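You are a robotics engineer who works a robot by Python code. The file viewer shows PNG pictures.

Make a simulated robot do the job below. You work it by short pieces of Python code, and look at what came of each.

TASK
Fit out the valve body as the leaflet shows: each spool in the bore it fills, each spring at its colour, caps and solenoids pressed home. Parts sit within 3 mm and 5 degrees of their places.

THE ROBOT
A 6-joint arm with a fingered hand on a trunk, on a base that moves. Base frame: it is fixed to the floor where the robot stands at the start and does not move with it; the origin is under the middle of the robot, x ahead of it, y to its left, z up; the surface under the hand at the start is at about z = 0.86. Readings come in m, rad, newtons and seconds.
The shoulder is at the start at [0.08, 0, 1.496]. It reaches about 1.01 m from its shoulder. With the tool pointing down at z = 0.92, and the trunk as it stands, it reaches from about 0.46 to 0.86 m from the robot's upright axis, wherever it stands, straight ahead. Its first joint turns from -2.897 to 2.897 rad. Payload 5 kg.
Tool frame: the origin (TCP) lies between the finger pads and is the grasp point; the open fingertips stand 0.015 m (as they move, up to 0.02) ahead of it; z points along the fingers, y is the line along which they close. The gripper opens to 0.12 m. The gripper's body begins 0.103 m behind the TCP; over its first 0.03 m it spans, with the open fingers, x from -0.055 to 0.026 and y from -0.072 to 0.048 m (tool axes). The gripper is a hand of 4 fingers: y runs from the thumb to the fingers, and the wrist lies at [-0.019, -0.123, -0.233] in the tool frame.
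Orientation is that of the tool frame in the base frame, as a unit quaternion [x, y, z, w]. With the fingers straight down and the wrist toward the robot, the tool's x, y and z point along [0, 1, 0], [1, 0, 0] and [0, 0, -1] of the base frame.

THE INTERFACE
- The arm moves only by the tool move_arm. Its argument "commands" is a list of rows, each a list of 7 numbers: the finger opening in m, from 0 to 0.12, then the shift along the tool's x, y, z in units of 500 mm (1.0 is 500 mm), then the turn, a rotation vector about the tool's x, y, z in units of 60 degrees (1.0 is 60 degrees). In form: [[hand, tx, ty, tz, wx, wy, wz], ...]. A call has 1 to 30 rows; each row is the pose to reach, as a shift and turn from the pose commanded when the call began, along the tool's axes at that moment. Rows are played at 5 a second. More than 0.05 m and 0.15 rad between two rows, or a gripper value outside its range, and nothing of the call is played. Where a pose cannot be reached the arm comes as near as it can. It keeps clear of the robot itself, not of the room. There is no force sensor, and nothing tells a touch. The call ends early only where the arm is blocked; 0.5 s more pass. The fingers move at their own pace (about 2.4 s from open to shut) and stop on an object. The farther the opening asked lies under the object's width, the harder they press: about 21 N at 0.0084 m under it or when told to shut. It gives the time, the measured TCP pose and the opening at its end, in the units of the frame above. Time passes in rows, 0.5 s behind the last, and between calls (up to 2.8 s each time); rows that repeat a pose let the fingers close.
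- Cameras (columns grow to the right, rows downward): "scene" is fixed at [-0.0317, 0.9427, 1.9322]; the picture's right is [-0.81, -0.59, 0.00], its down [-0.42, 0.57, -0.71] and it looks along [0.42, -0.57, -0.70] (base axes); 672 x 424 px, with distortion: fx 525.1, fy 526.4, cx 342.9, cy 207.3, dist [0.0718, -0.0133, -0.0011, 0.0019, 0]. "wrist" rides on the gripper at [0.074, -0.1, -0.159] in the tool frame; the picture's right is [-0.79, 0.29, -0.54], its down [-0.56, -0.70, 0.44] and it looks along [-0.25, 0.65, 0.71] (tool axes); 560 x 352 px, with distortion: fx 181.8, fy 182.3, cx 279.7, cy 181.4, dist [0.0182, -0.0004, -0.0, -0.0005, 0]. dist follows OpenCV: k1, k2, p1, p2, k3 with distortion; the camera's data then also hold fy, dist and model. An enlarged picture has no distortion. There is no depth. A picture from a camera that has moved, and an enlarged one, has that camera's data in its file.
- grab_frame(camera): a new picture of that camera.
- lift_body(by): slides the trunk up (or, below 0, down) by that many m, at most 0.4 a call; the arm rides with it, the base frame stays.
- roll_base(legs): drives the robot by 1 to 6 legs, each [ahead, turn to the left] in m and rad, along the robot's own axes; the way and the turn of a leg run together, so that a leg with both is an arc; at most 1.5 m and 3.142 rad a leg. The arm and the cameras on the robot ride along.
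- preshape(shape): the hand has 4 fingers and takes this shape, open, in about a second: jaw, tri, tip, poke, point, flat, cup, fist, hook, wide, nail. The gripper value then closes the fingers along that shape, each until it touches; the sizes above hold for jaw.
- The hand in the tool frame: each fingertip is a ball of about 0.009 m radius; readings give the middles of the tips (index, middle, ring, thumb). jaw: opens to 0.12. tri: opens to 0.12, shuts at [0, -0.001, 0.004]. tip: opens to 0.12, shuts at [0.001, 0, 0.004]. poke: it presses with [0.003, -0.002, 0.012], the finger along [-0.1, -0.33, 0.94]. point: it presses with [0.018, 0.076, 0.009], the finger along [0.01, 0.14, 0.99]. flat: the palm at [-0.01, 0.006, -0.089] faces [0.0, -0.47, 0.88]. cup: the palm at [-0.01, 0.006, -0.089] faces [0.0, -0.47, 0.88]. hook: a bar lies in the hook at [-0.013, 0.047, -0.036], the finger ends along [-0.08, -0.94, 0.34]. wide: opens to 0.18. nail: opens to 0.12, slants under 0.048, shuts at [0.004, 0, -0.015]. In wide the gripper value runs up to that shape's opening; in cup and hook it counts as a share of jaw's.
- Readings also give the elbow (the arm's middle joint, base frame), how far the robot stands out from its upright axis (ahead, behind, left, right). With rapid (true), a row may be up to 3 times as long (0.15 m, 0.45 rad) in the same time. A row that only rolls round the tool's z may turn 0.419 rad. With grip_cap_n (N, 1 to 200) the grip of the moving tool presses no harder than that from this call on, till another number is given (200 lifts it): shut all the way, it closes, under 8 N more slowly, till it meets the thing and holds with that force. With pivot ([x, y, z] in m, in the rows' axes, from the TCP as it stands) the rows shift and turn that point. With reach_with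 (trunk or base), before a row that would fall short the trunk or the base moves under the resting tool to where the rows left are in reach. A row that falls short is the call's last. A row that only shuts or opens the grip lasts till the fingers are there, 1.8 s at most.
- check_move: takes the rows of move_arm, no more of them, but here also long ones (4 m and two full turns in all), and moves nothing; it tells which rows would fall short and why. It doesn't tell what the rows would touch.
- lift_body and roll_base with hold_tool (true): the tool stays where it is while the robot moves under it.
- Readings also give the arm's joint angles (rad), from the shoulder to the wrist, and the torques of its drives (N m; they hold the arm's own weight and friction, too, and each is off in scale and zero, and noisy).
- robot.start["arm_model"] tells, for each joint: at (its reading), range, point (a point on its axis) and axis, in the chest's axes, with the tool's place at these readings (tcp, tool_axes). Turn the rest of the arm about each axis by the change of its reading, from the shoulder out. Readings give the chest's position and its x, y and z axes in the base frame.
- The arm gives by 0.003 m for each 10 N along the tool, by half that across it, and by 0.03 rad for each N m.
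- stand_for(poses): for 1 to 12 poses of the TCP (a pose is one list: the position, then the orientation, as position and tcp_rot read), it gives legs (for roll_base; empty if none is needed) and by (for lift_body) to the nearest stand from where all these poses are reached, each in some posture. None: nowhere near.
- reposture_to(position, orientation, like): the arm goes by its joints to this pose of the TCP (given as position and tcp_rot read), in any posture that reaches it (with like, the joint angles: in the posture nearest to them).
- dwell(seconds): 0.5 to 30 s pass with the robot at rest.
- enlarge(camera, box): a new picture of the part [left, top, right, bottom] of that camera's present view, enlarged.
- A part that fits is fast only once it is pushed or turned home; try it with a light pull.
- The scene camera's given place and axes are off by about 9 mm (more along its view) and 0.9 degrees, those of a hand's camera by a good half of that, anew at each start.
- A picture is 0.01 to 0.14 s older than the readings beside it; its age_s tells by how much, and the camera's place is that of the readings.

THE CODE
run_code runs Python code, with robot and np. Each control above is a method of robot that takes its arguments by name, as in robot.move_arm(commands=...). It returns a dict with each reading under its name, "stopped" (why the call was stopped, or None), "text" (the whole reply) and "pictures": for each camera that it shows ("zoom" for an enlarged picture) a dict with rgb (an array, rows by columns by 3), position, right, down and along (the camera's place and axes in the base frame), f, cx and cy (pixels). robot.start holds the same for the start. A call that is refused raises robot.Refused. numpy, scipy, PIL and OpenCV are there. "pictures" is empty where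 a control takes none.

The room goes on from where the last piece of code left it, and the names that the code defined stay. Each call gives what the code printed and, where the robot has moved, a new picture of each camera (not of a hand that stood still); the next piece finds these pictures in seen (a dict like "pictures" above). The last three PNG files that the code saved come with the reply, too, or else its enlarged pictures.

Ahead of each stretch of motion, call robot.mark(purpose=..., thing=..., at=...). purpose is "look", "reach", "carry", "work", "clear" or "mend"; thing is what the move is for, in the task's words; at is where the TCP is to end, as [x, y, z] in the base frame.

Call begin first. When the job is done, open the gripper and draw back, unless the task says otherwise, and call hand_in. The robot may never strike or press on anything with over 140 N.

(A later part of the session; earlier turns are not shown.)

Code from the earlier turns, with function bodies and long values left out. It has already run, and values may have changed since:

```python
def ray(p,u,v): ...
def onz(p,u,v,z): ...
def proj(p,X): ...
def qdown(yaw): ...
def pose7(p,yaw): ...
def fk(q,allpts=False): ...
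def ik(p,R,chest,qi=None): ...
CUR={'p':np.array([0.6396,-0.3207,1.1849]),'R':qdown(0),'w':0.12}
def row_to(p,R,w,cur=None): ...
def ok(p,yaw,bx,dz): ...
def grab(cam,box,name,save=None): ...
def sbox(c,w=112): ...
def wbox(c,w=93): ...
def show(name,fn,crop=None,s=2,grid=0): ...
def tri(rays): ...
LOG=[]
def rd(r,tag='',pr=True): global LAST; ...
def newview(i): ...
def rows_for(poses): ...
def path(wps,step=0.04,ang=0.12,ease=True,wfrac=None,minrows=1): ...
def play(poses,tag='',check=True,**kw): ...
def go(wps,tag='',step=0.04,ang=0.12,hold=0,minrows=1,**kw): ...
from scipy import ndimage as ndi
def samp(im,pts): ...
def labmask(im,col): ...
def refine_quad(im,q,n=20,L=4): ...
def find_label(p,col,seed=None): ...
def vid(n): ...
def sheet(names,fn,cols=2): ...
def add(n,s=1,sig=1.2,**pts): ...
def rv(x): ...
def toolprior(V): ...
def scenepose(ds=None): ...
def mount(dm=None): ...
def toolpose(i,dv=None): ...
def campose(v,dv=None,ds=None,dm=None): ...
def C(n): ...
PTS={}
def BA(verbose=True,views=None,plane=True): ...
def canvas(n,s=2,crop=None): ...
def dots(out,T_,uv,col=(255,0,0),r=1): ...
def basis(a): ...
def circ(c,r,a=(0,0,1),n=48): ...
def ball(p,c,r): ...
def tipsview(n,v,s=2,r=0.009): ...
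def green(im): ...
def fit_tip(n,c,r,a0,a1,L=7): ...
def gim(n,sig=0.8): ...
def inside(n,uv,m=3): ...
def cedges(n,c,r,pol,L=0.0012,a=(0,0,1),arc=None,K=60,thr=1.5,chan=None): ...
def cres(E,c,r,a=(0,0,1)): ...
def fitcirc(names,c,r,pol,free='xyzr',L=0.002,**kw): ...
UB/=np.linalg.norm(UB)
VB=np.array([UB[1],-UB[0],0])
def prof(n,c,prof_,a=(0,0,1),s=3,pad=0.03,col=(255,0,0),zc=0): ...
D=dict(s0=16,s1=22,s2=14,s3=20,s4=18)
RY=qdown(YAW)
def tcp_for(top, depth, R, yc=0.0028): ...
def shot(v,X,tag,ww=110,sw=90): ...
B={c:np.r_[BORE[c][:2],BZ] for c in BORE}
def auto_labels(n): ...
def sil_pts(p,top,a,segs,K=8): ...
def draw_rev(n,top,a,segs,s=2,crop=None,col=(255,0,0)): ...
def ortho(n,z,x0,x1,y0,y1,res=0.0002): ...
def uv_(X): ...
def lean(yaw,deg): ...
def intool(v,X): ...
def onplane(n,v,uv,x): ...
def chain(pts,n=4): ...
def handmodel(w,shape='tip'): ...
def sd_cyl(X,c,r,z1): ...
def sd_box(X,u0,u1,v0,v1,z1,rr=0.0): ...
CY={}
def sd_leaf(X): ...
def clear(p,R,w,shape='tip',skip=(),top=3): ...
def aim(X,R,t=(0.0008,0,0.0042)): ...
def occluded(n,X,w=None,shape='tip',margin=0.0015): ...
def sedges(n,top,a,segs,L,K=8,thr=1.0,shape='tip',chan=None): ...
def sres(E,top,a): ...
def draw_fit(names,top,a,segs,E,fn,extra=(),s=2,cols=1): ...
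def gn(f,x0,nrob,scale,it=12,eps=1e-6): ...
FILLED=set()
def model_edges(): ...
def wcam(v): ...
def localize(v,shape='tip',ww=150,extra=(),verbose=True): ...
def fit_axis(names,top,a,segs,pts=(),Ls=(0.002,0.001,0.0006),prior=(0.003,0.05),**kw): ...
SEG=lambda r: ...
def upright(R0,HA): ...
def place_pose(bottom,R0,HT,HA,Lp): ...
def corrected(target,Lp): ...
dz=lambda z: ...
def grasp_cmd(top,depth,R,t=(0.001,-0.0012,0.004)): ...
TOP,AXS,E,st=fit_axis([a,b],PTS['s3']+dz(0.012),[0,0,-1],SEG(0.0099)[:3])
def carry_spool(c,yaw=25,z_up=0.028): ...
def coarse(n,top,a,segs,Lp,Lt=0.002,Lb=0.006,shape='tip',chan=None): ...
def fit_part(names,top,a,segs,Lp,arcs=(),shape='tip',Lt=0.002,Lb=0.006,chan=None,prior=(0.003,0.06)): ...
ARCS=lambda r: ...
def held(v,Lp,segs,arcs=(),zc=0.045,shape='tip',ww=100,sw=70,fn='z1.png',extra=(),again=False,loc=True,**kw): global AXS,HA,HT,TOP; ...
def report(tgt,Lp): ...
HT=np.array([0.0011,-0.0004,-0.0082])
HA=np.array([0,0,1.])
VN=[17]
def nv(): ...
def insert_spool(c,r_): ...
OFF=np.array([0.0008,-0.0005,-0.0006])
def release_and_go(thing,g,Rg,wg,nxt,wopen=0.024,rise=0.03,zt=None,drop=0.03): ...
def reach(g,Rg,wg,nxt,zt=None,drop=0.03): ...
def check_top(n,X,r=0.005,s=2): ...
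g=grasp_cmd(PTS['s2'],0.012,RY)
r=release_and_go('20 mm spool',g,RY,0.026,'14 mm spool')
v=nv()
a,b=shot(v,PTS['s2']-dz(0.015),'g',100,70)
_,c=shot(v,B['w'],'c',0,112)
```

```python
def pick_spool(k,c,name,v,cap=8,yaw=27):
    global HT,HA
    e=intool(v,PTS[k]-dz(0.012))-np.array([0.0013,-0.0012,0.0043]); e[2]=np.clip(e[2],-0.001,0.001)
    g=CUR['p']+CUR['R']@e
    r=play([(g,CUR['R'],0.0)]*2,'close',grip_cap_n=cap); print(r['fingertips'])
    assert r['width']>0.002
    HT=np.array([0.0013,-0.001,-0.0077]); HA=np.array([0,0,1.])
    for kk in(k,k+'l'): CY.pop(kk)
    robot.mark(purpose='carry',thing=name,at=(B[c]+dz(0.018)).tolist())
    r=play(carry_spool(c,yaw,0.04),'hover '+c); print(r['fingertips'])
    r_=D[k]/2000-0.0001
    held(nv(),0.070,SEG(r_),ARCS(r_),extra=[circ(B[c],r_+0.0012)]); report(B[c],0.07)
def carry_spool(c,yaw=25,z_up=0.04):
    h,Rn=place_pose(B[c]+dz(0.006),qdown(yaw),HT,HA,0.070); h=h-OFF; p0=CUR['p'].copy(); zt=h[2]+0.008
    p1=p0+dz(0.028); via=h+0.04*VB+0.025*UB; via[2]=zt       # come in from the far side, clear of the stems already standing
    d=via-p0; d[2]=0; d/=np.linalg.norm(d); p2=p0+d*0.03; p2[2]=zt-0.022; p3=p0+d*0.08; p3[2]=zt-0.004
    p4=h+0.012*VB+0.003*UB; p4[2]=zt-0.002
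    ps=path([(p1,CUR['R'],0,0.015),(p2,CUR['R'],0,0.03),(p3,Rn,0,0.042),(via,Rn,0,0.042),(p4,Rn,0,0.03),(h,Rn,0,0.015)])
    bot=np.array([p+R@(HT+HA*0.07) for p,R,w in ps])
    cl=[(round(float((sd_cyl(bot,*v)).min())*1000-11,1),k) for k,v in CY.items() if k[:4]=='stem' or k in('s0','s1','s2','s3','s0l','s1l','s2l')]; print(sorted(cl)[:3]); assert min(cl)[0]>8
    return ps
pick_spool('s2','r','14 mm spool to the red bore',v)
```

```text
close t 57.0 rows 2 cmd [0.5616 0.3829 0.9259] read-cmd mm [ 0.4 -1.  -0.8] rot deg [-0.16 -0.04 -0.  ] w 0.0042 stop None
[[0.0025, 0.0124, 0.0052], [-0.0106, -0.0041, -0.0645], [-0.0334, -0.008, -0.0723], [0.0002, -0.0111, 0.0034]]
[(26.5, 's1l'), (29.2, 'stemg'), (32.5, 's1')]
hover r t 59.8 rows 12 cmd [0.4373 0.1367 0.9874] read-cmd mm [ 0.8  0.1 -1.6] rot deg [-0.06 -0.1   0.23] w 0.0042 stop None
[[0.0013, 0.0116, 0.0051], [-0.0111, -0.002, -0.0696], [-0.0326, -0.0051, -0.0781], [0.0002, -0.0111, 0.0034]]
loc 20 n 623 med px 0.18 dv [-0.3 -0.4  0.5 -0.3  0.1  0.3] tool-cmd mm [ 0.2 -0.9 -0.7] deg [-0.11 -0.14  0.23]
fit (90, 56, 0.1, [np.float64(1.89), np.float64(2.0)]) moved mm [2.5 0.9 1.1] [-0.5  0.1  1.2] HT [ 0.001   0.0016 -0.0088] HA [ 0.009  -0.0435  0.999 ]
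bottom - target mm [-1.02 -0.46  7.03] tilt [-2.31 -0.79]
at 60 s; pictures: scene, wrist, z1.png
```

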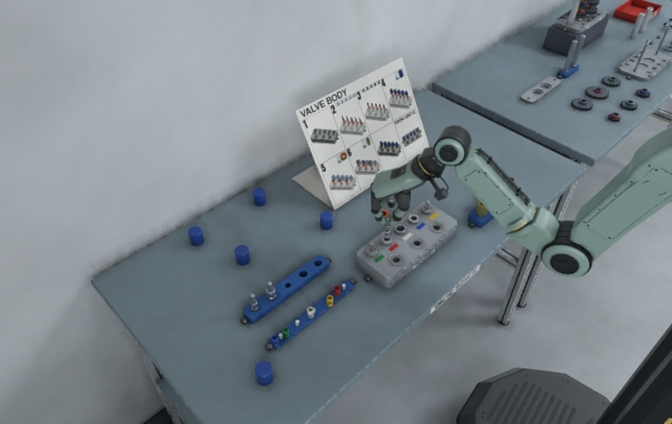

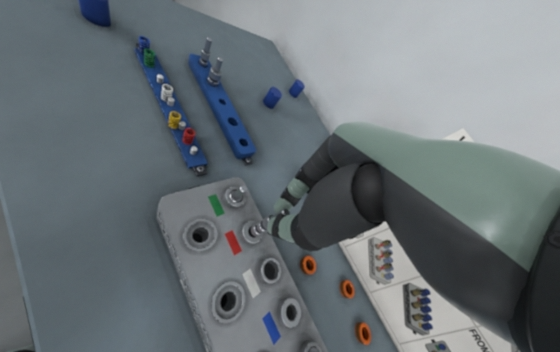

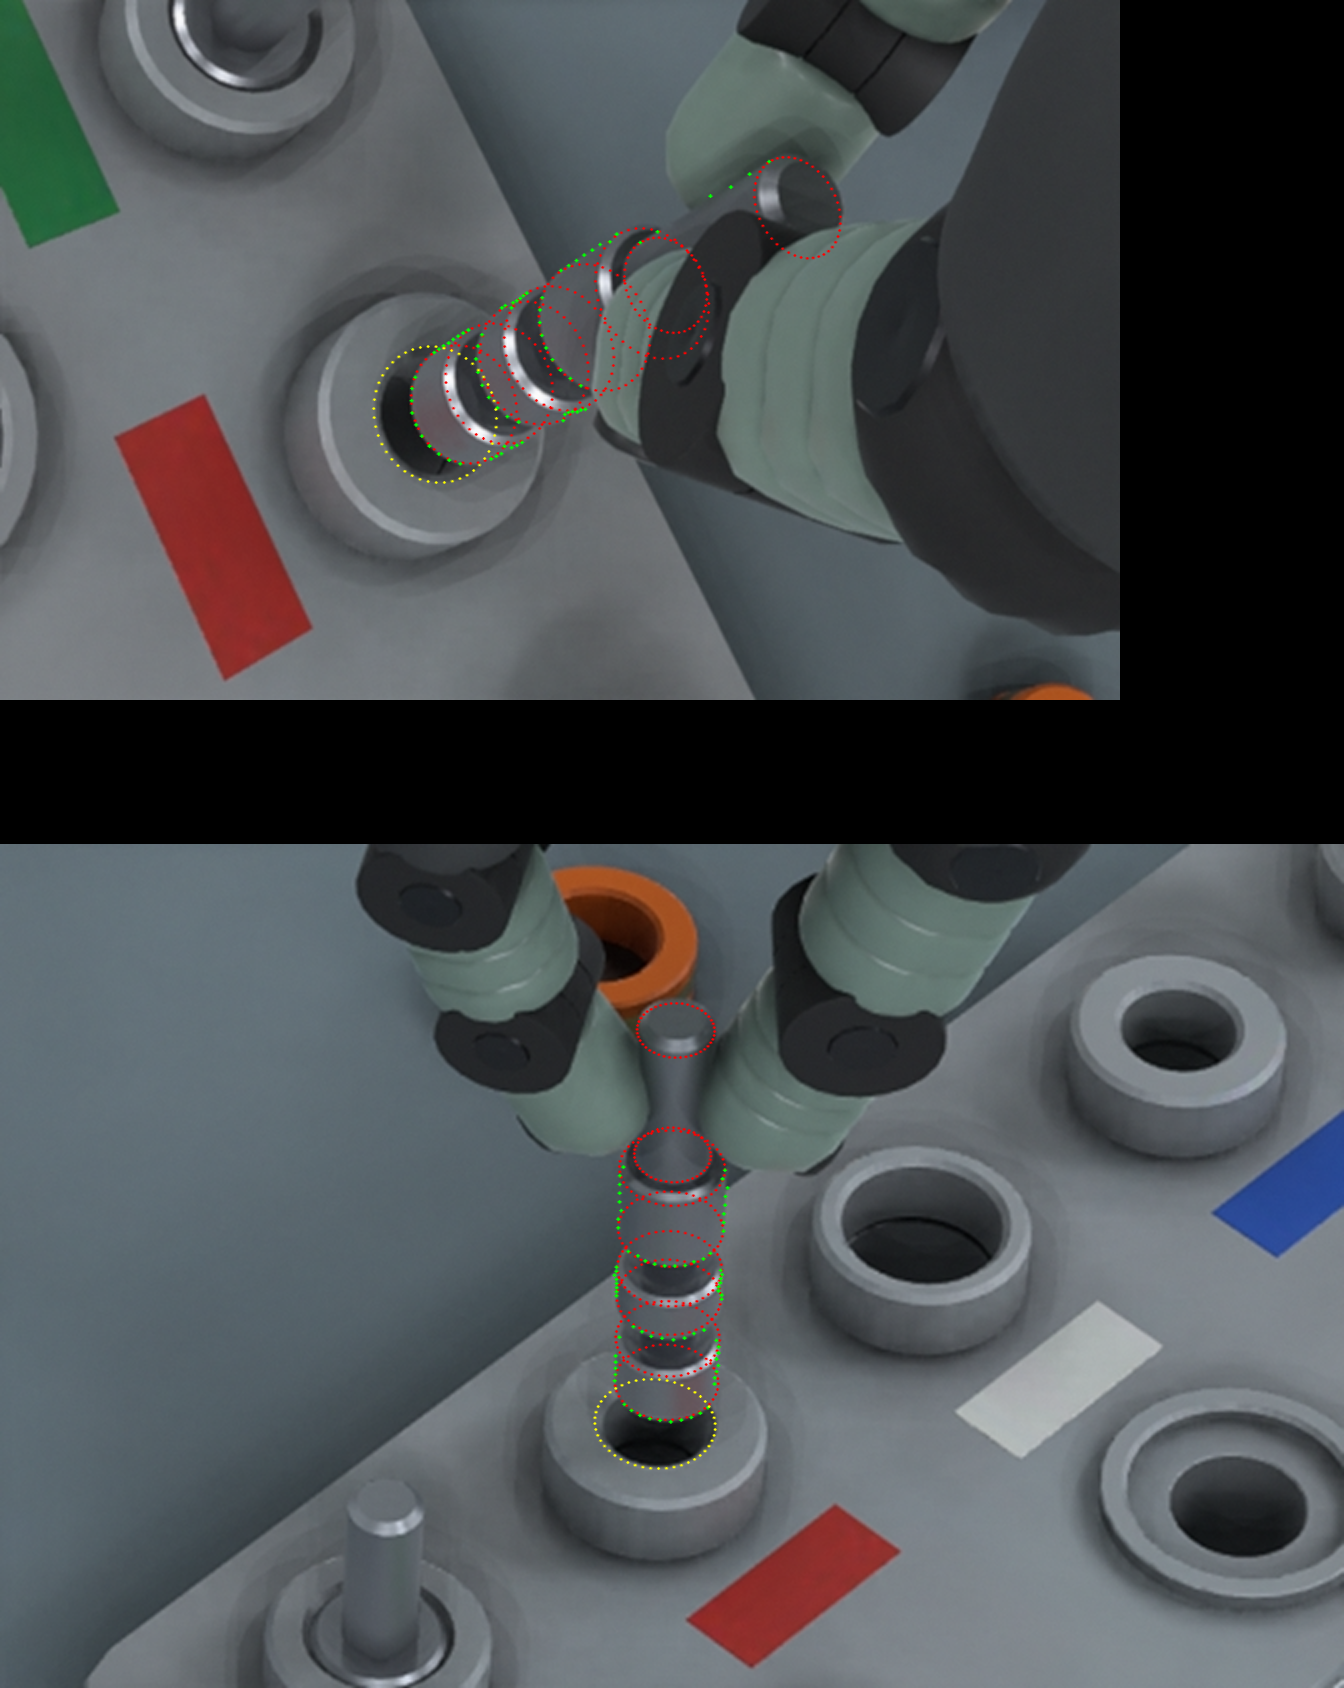

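```python
print(insert_spool('r',0.0069)); print(LAST['fingertips'])
```

```text
enter t 61.2 rows 5 cmd [0.4359 0.1363 0.9684] read-cmd mm [ 0.5  0.1 -0.1] rot deg [-0.17  0.04  0.16] w 0.0042 stop None
loc 21 n 582 med px 0.17 dv [ 0.2 -0.6 -0.1  0.2  0.2  0.6] tool-cmd mm [ 1.2 -1.2 -0.2] deg [-0.15  0.1   0.21]
fit (60, 39, 0.07, [np.float64(2.28), np.float64(1.98)]) moved mm [ 0.8 -0.2  0.3] [-1.6  0.5  0.3] HT [ 0.0005  0.0022 -0.009 ] HA [ 0.0335 -0.0689  0.9971]
bottom - target mm [ -0.84   0.23 -11.14] tilt [-2.18  0.55]
home t 62.3 rows 4 cmd [0.4344 0.1367 0.9357] read-cmd mm [1.3 0.1 0.9] rot deg [-0.11  0.11  0.14] w 0.0042 stop None
True
[[0.0021, 0.0136, 0.005], [-0.0111, -0.002, -0.0696], [-0.0326, -0.0051, -0.0781], [0.0002, -0.0111, 0.0034]]
at 62 s; pictures: scene, wrist, z1.png
```

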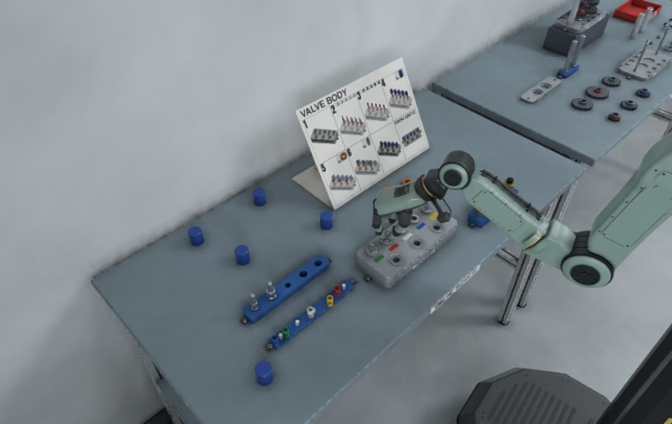

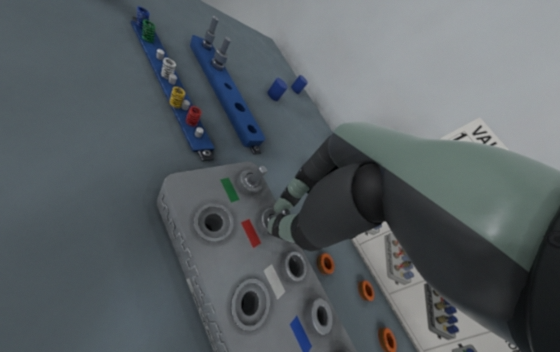

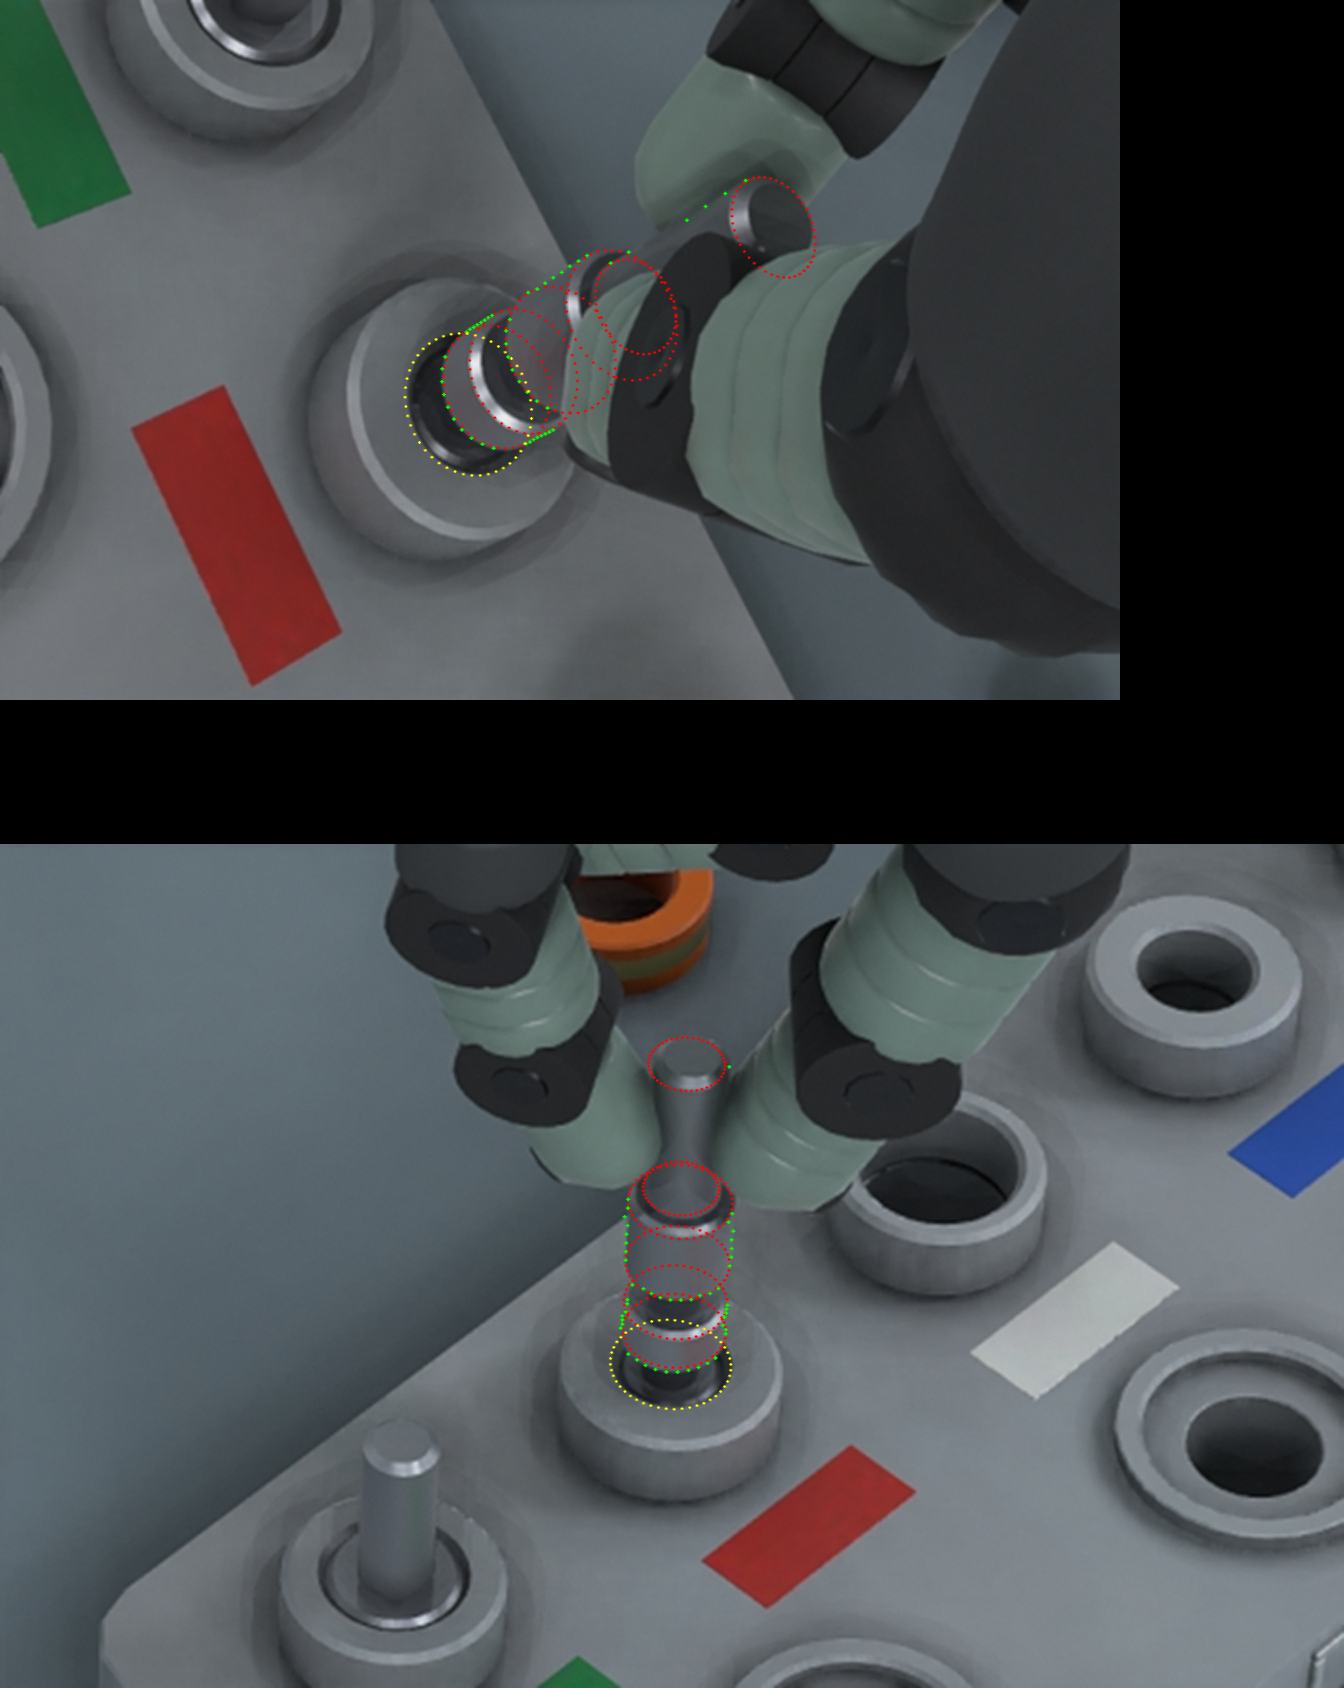

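```python
FILLED.add('r'); CY['stemr']=(B['r'],0.005,0.9445)
OFF=np.array([0.001,-0.0008,-0.0004])
RT=upright(qdown(32),np.array([0,-0.052,0.9986]))
def at_spool(k,prev,name):
    g=grasp_cmd(PTS[k],0.012,RT,(0.001,0.0,0.004))
    r=release_and_go(prev,g,RT,0.026,name)
    v=nv(); newview(v); print(r['fingertips'],'stem in tool',intool(v,PTS[k]-dz(0.012)))
    a,b=shot(v,PTS[k]-dz(0.015),'g',100,70); _,c=shot(v,B['r'],'c',0,112)
    sheet([draw_rev(n,PTS[k],np.array([0,0,-1.]),SEG(D[k]/2000)[:1],s=1) for n in(a,b)],'z1.png',2); return v
v=at_spool('s1','14 mm spool','22 mm spool')
```

```text
release t 64.4 rows 3 cmd [0.4344 0.1367 0.9657] read-cmd mm [-0.1  0.1 -1.1] rot deg [-0.02  0.05  0.14] w 0.0217 stop None
[(7.7, 'thumb', 's1l'), (8.0, 'thumb', 's1'), (9.0, 'thumb', 's1')]
at 22 mm spool t 67.2 rows 12 cmd [0.5677 0.4312 0.9262] read-cmd mm [ 1.2 -1.3 -0.1] rot deg [ 0.   -0.05 -0.05] w 0.0231 stop None
[[0.001, 0.0226, 0.0042], [-0.0121, -0.004, -0.0557], [-0.0331, -0.009, -0.0659], [0.0001, -0.0227, 0.0035]] stem in tool [0.002  0.0006 0.0046]
at 67 s; pictures: scene, wrist, z1.png
```

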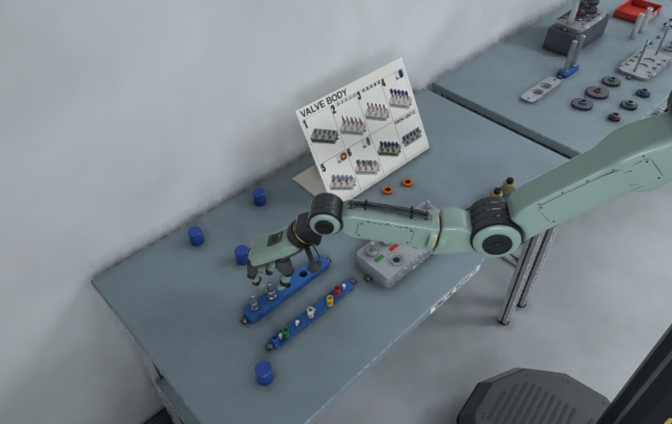

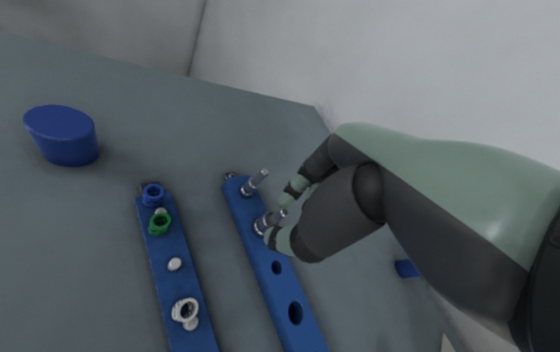

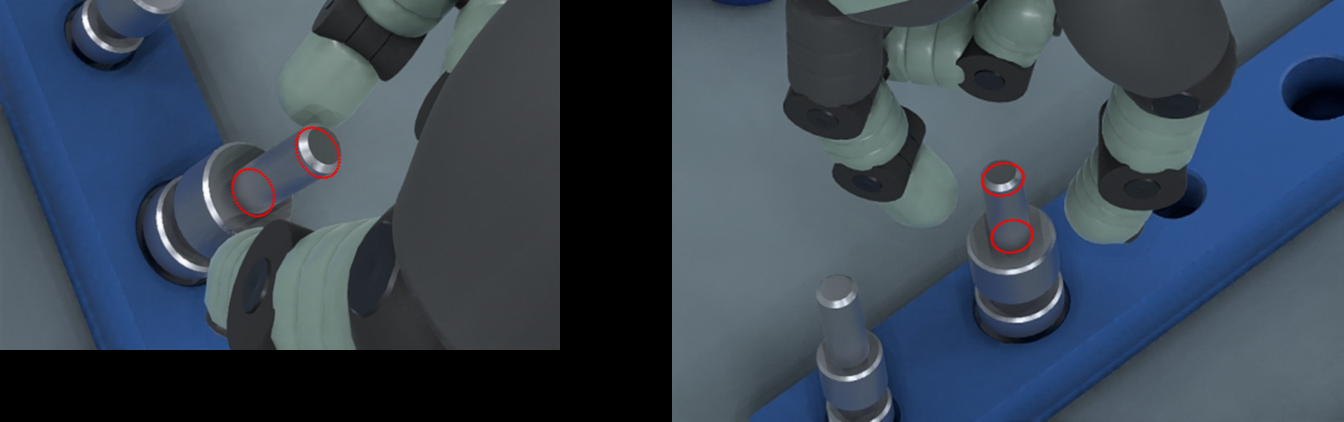

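```python
def pick_spool(k,c,name,v,cap=8,yaw=27):
    global HT,HA
    e=intool(v,PTS[k]-dz(0.012))-np.array([0.0013,0.0003,0.0043]); e[2]=np.clip(e[2],-0.001,0.001)
    g=CUR['p']+CUR['R']@e
    r=play([(g,CUR['R'],0.0)]*2,'close',grip_cap_n=cap); print(r['fingertips'])
    assert r['width']>0.002
    HT=np.array([0.001,0.0014,-0.0082]); HA=np.array([0,-0.052,0.9986])
    for kk in(k,k+'l'): CY.pop(kk)
    robot.mark(purpose='carry',thing=name,at=(B[c]+dz(0.018)).tolist())
    r=play(carry_spool(c,yaw,0.04),'hover '+c); print(r['fingertips'])
    r_=D[k]/2000-0.0001
    held(nv(),0.070,SEG(r_),ARCS(r_),extra=[circ(B[c],r_+0.0012)]); report(B[c],0.07)
pick_spool('s1','w','22 mm spool to the white bore',v,cap=9)
```

```text
close t 69.6 rows 2 cmd [0.5676 0.4319 0.9259] read-cmd mm [ 1.  -1.2  1. ] rot deg [ 0.   -0.05 -0.05] w 0.0042 stop None
[[0.0025, 0.0112, 0.0046], [-0.0121, -0.0037, -0.0692], [-0.0331, -0.0046, -0.0769], [0.001, -0.0128, 0.0028]]
[(27.2, 'stemr'), (29.2, 's0l'), (32.2, 's0')]
hover w t 72.9 rows 14 cmd [0.4272 0.0831 0.9866] read-cmd mm [ 1.5 -2.2  1.9] rot deg [-0.4   0.05  0.16] w 0.0042 stop None
[[0.0025, 0.0112, 0.0046], [-0.0121, -0.0037, -0.0692], [-0.0331, -0.0046, -0.0769], [0.001, -0.0128, 0.0028]]
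loc 23 n 570 med px 0.18 dv [-0.2  0.2 -0.3  1.  -0.2 -1. ] tool-cmd mm [ 0.9 -2.2  1.2] deg [-0.29  0.05  0.14]
fit (93, 59, 0.09, [np.float64(1.88), np.float64(2.2)]) moved mm [-1.1 -0.6  0.8] [-2.  -0.4  0.8] HT [ 0.001   0.0002 -0.009 ] HA [ 0.0087 -0.0624  0.998 ]
bottom - target mm [-2.16 -2.09  8.38] tilt [-0.81 -0.12]
at 73 s; pictures: scene, wrist, z1.png
```

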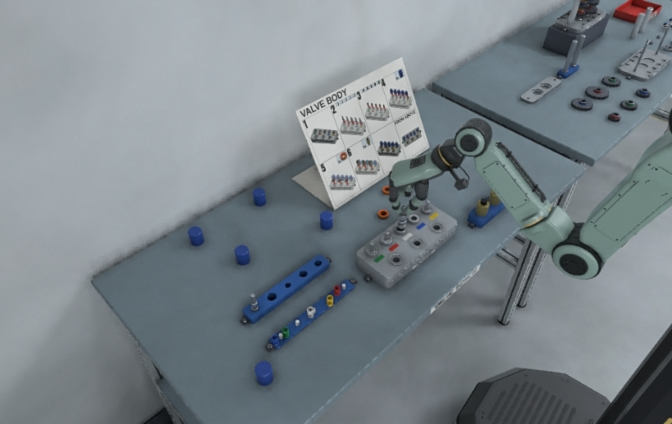

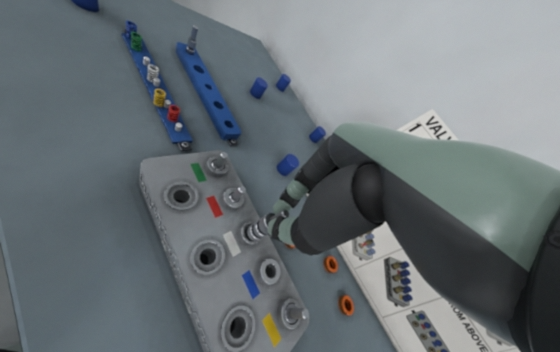

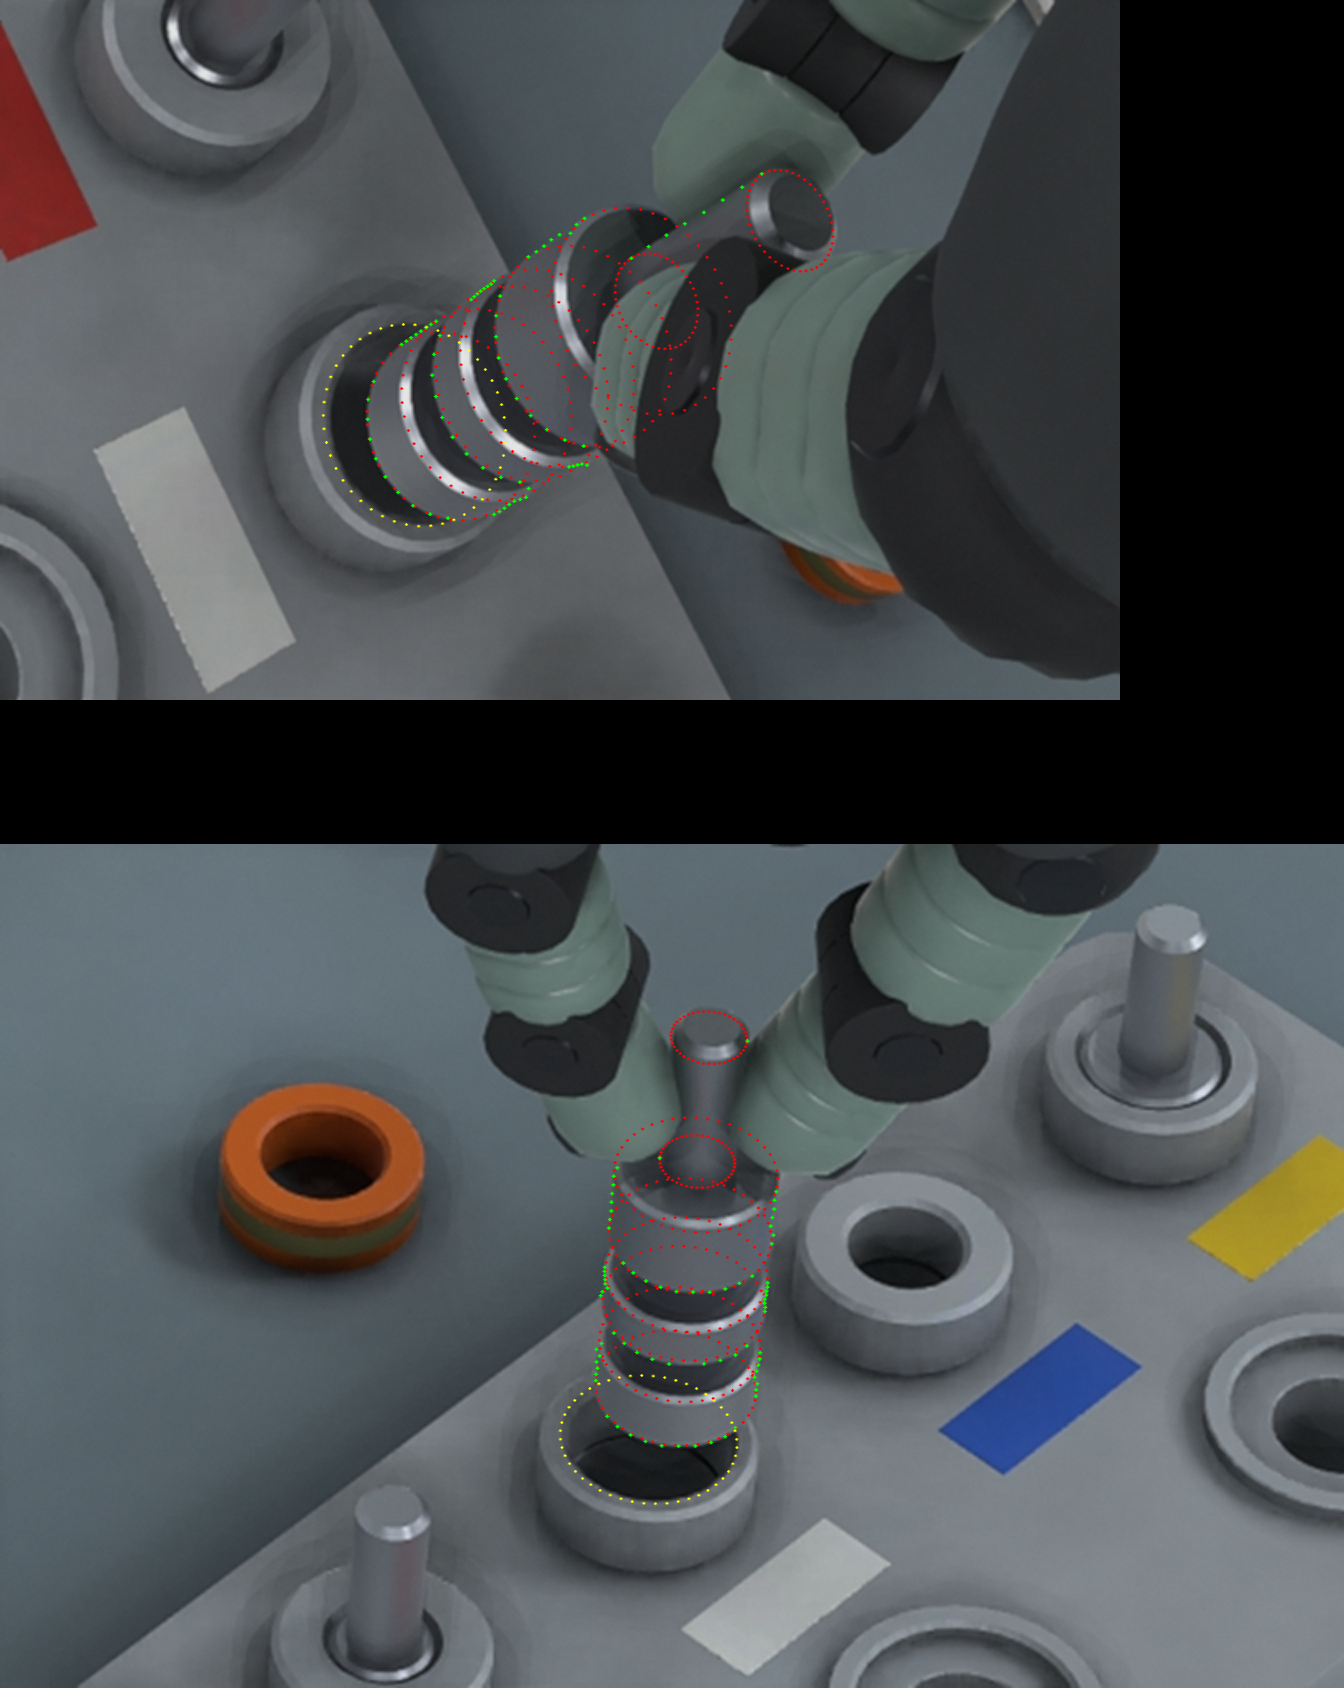

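```python
def corrected(target,Lp,blend=0.5):
    bot=TOP+AXS*Lp; ax=np.cross(AXS,[0,0,-1.]); s=np.linalg.norm(ax); dR=rv(ax/max(s,1e-12)*np.arcsin(s))
    meas=toolpose(VN[0])[0]-CUR['p']
    return np.array(target)+dR@(CUR['p']-bot)+blend*(meas-OFF),dR@CUR['R']
OFF=np.array([0.001,-0.0007,0.0001])
print(insert_spool('w',0.0109)); print(LAST['fingertips'])
```

```text
enter t 74.3 rows 5 cmd [0.4285 0.0843 0.9668] read-cmd mm [ 1.2 -0.7 -0.3] rot deg [0.11 0.34 0.17] w 0.0046 stop None
loc 24 n 540 med px 0.18 dv [ 0.1  0.5  0.8 -0.  -0.1 -0.1] tool-cmd mm [ 0.9 -0.6  0.3] deg [0.1  0.27 0.2 ]
fit (64, 39, 0.07, [np.float64(2.31), np.float64(2.39)]) moved mm [ 0.3  0.3 -0.2] [-0.6 -1.1 -0.2] HT [ 0.0011  0.0005 -0.0088] HA [-0.0044 -0.0825  0.9966]
bottom - target mm [ -0.83   0.09 -12.51] tilt [-0.9 -0.8]
home t 75.4 rows 4 cmd [0.4284 0.0834 0.9357] read-cmd mm [0.4 0.4 0.8] rot deg [-0.11  0.22  0.17] w 0.0042 stop None
True
[[0.0022, 0.01, 0.0051], [-0.0121, -0.0037, -0.0692], [-0.0331, -0.0046, -0.0769], [0.001, -0.0128, 0.0028]]
at 75 s; pictures: scene, wrist, z1.png
```

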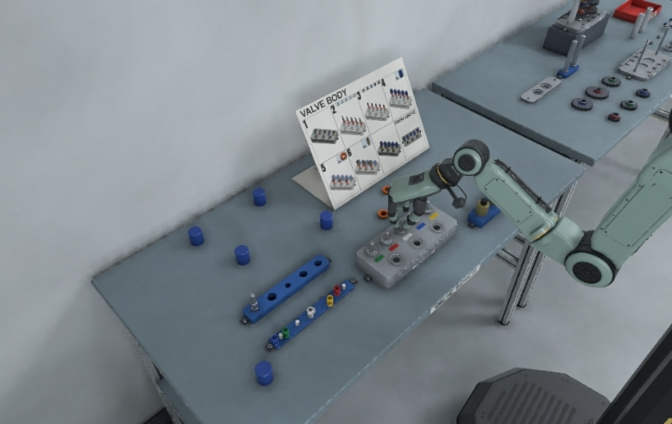

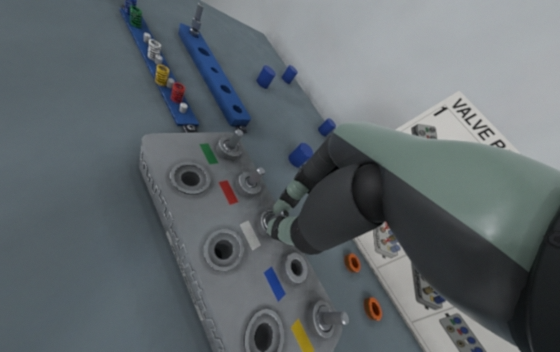

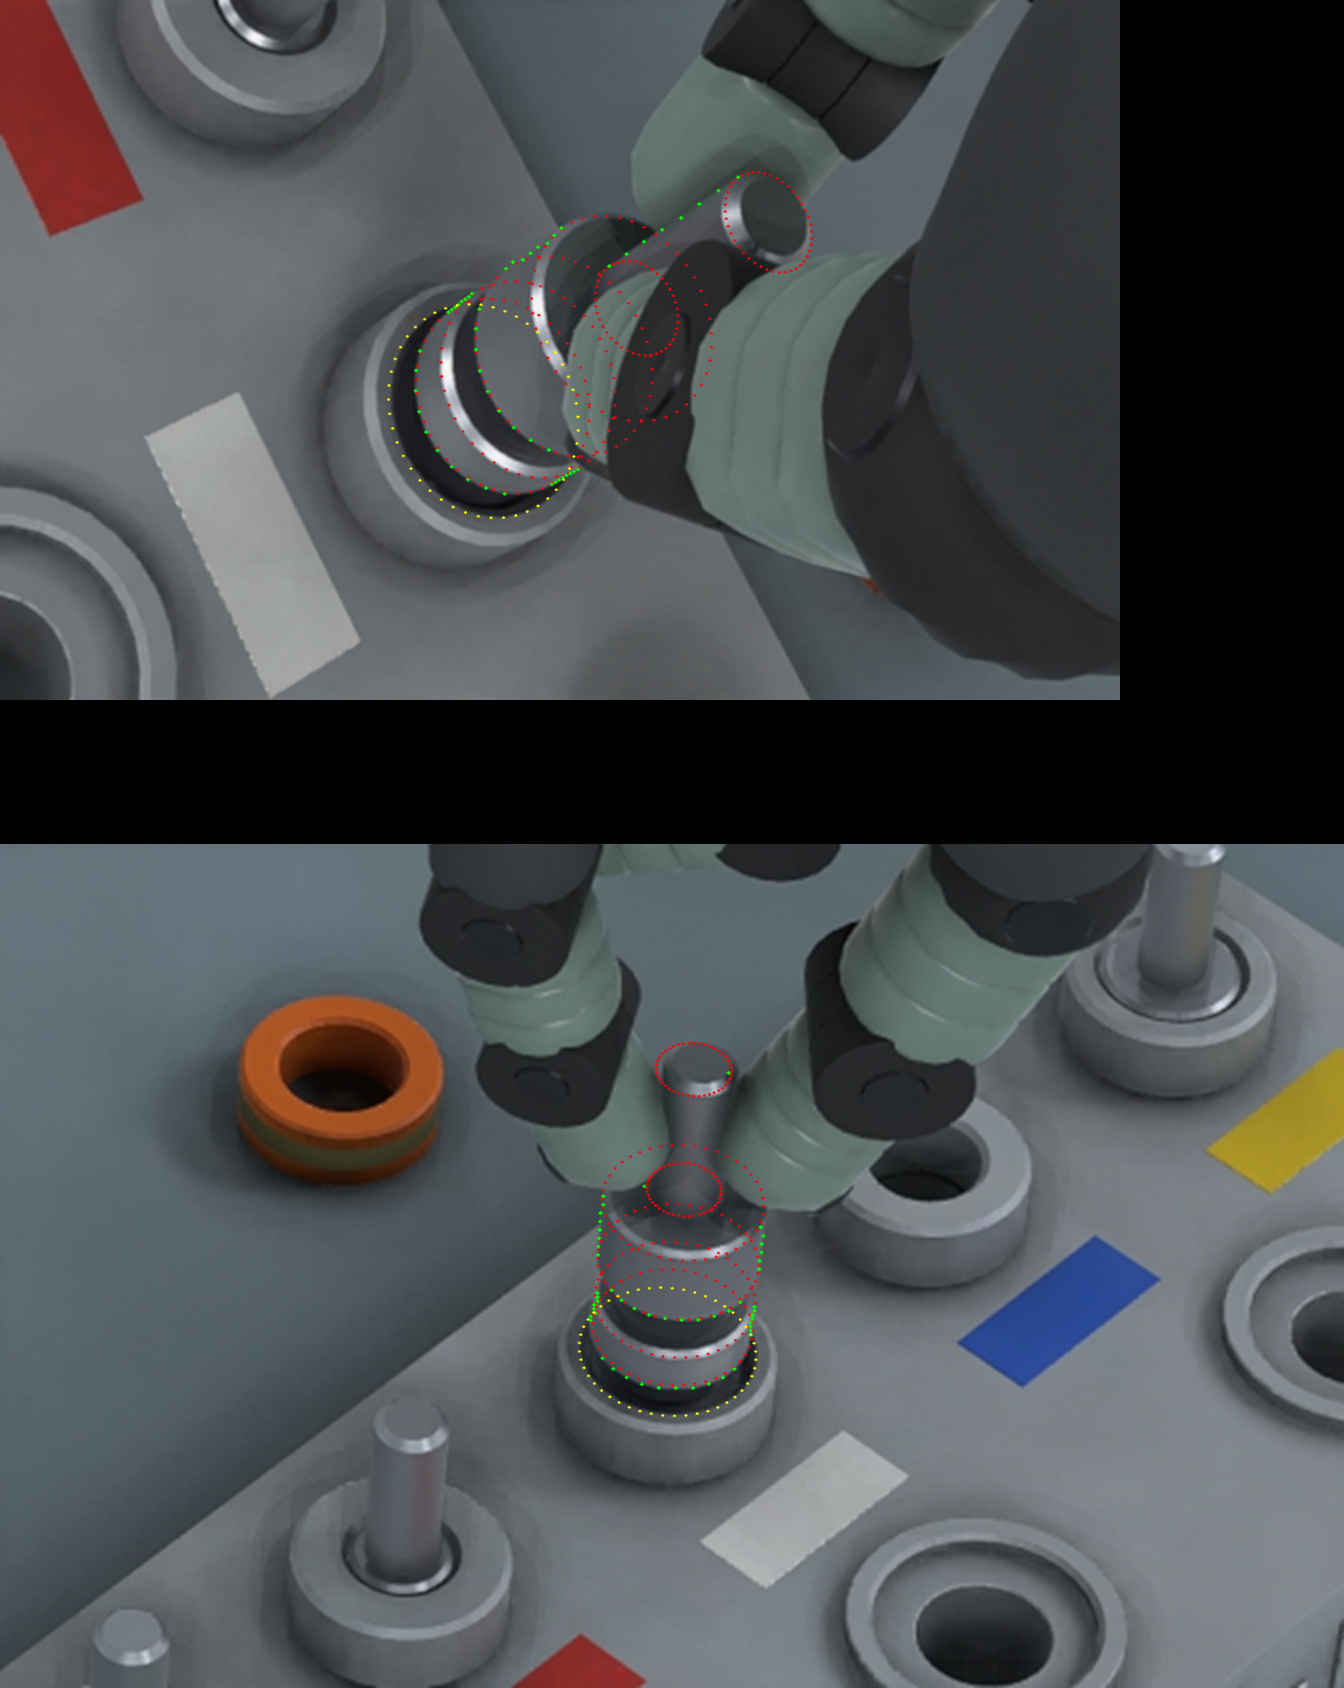

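```python
FILLED.add('w'); CY['stemw']=(B['w'],0.005,0.9445)
OFF=np.array([0.001,-0.0012,-0.0002])
RT=upright(qdown(36),np.array([0,-0.06,0.998]))
v=at_spool('s0','22 mm spool','16 mm spool'); print(LAST['joint angles'],LAST['chest position'])
```

```text
release t 77.9 rows 3 cmd [0.4284 0.0834 0.9657] read-cmd mm [ 0.8 -0.1  1.3] rot deg [ 0.02 -0.    0.27] w 0.0248 stop None
[(8.0, 'thumb', 's0'), (8.0, 'thumb', 's0'), (9.2, 'thumb', 's0')]
at 16 mm spool t 81.0 rows 14 cmd [0.5752 0.481  0.926 ] read-cmd mm [ 1.2  0.4 -0.8] rot deg [-0.15  0.15  0.2 ] w 0.0263 stop None
[[0.0013, 0.0221, 0.0054], [-0.0112, -0.0038, -0.0551], [-0.0328, -0.0078, -0.066], [0.0001, -0.023, 0.0039]] stem in tool [-0.0002 -0.0009  0.0028]
[-0.621, 0.815, 0.0, 0.768, 0.005, -0.878, -0.012] [-0.1419, 0.0011, 1.4369]
at 81 s; pictures: scene, wrist, z1.png
```

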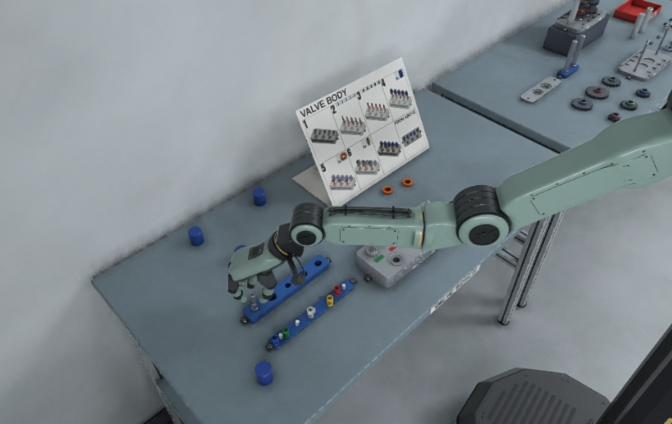

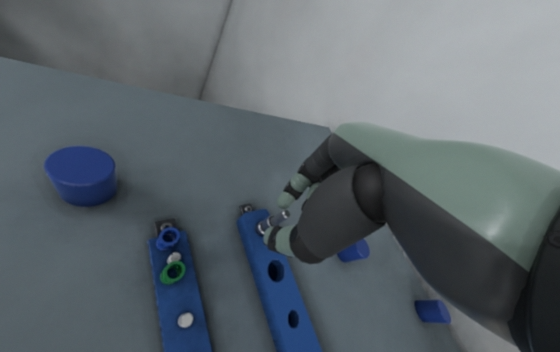

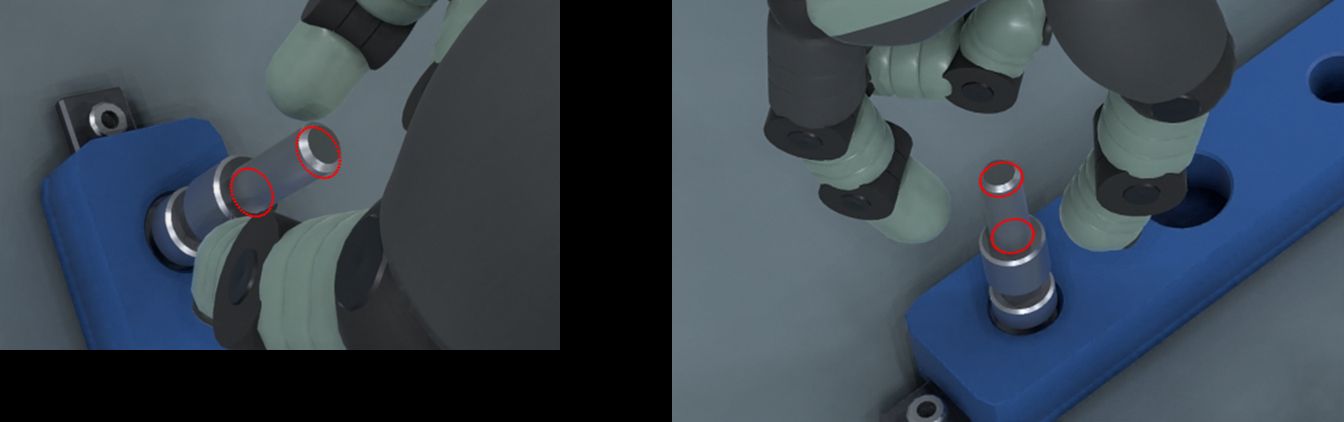

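```python
VS0=v; grab('wrist',wbox((175,262),130),f'w{v}_spr'); grab('wrist',wbox((82,175),120),f'w{v}_capD')
pick_spool('s0','b','16 mm spool to the blue bore',v,cap=8)
```

```text
close t 81.9 rows 2 cmd [0.5751 0.479  0.927 ] read-cmd mm [ 1.2  0.8 -0.2] rot deg [-0.1 -0.   0.1] w 0.0092 stop None
[[0.0017, 0.0145, 0.0052], [-0.0112, -0.0054, -0.0543], [-0.0328, -0.0078, -0.066], [0.0, -0.0129, 0.0044]]
[(27.5, 'stemw'), (33.1, 'stemr'), (37.1, 'stemg')]
hover b t 85.8 rows 17 cmd [0.4193 0.0302 0.9864] read-cmd mm [ 1.5 -1.9 -1.4] rot deg [ 0.21 -0.05  0.17] w 0.0075 stop None
[[0.0033, 0.0127, 0.0046], [-0.0117, -0.0032, -0.0693], [-0.0334, -0.0056, -0.0775], [0.0006, -0.0106, 0.003]]
loc 26 n 501 med px 0.19 dv [ 0.3  0.4  1.1  0.4 -0.1 -0.7] tool-cmd mm [ 1.6 -1.6  0.5] deg [ 0.21 -0.06  0.12]
fit (94, 58, 0.08, [np.float64(1.97), np.float64(2.31)]) moved mm [-0.3  1.5 -0.1] [-2.   1.  -0.1] HT [ 0.0025  0.0018 -0.0081] HA [ 0.0041 -0.0767  0.997 ]
bottom - target mm [-1.4   0.84  6.62] tilt [-1.3  -0.23]
at 86 s; pictures: scene, wrist, z1.png
```

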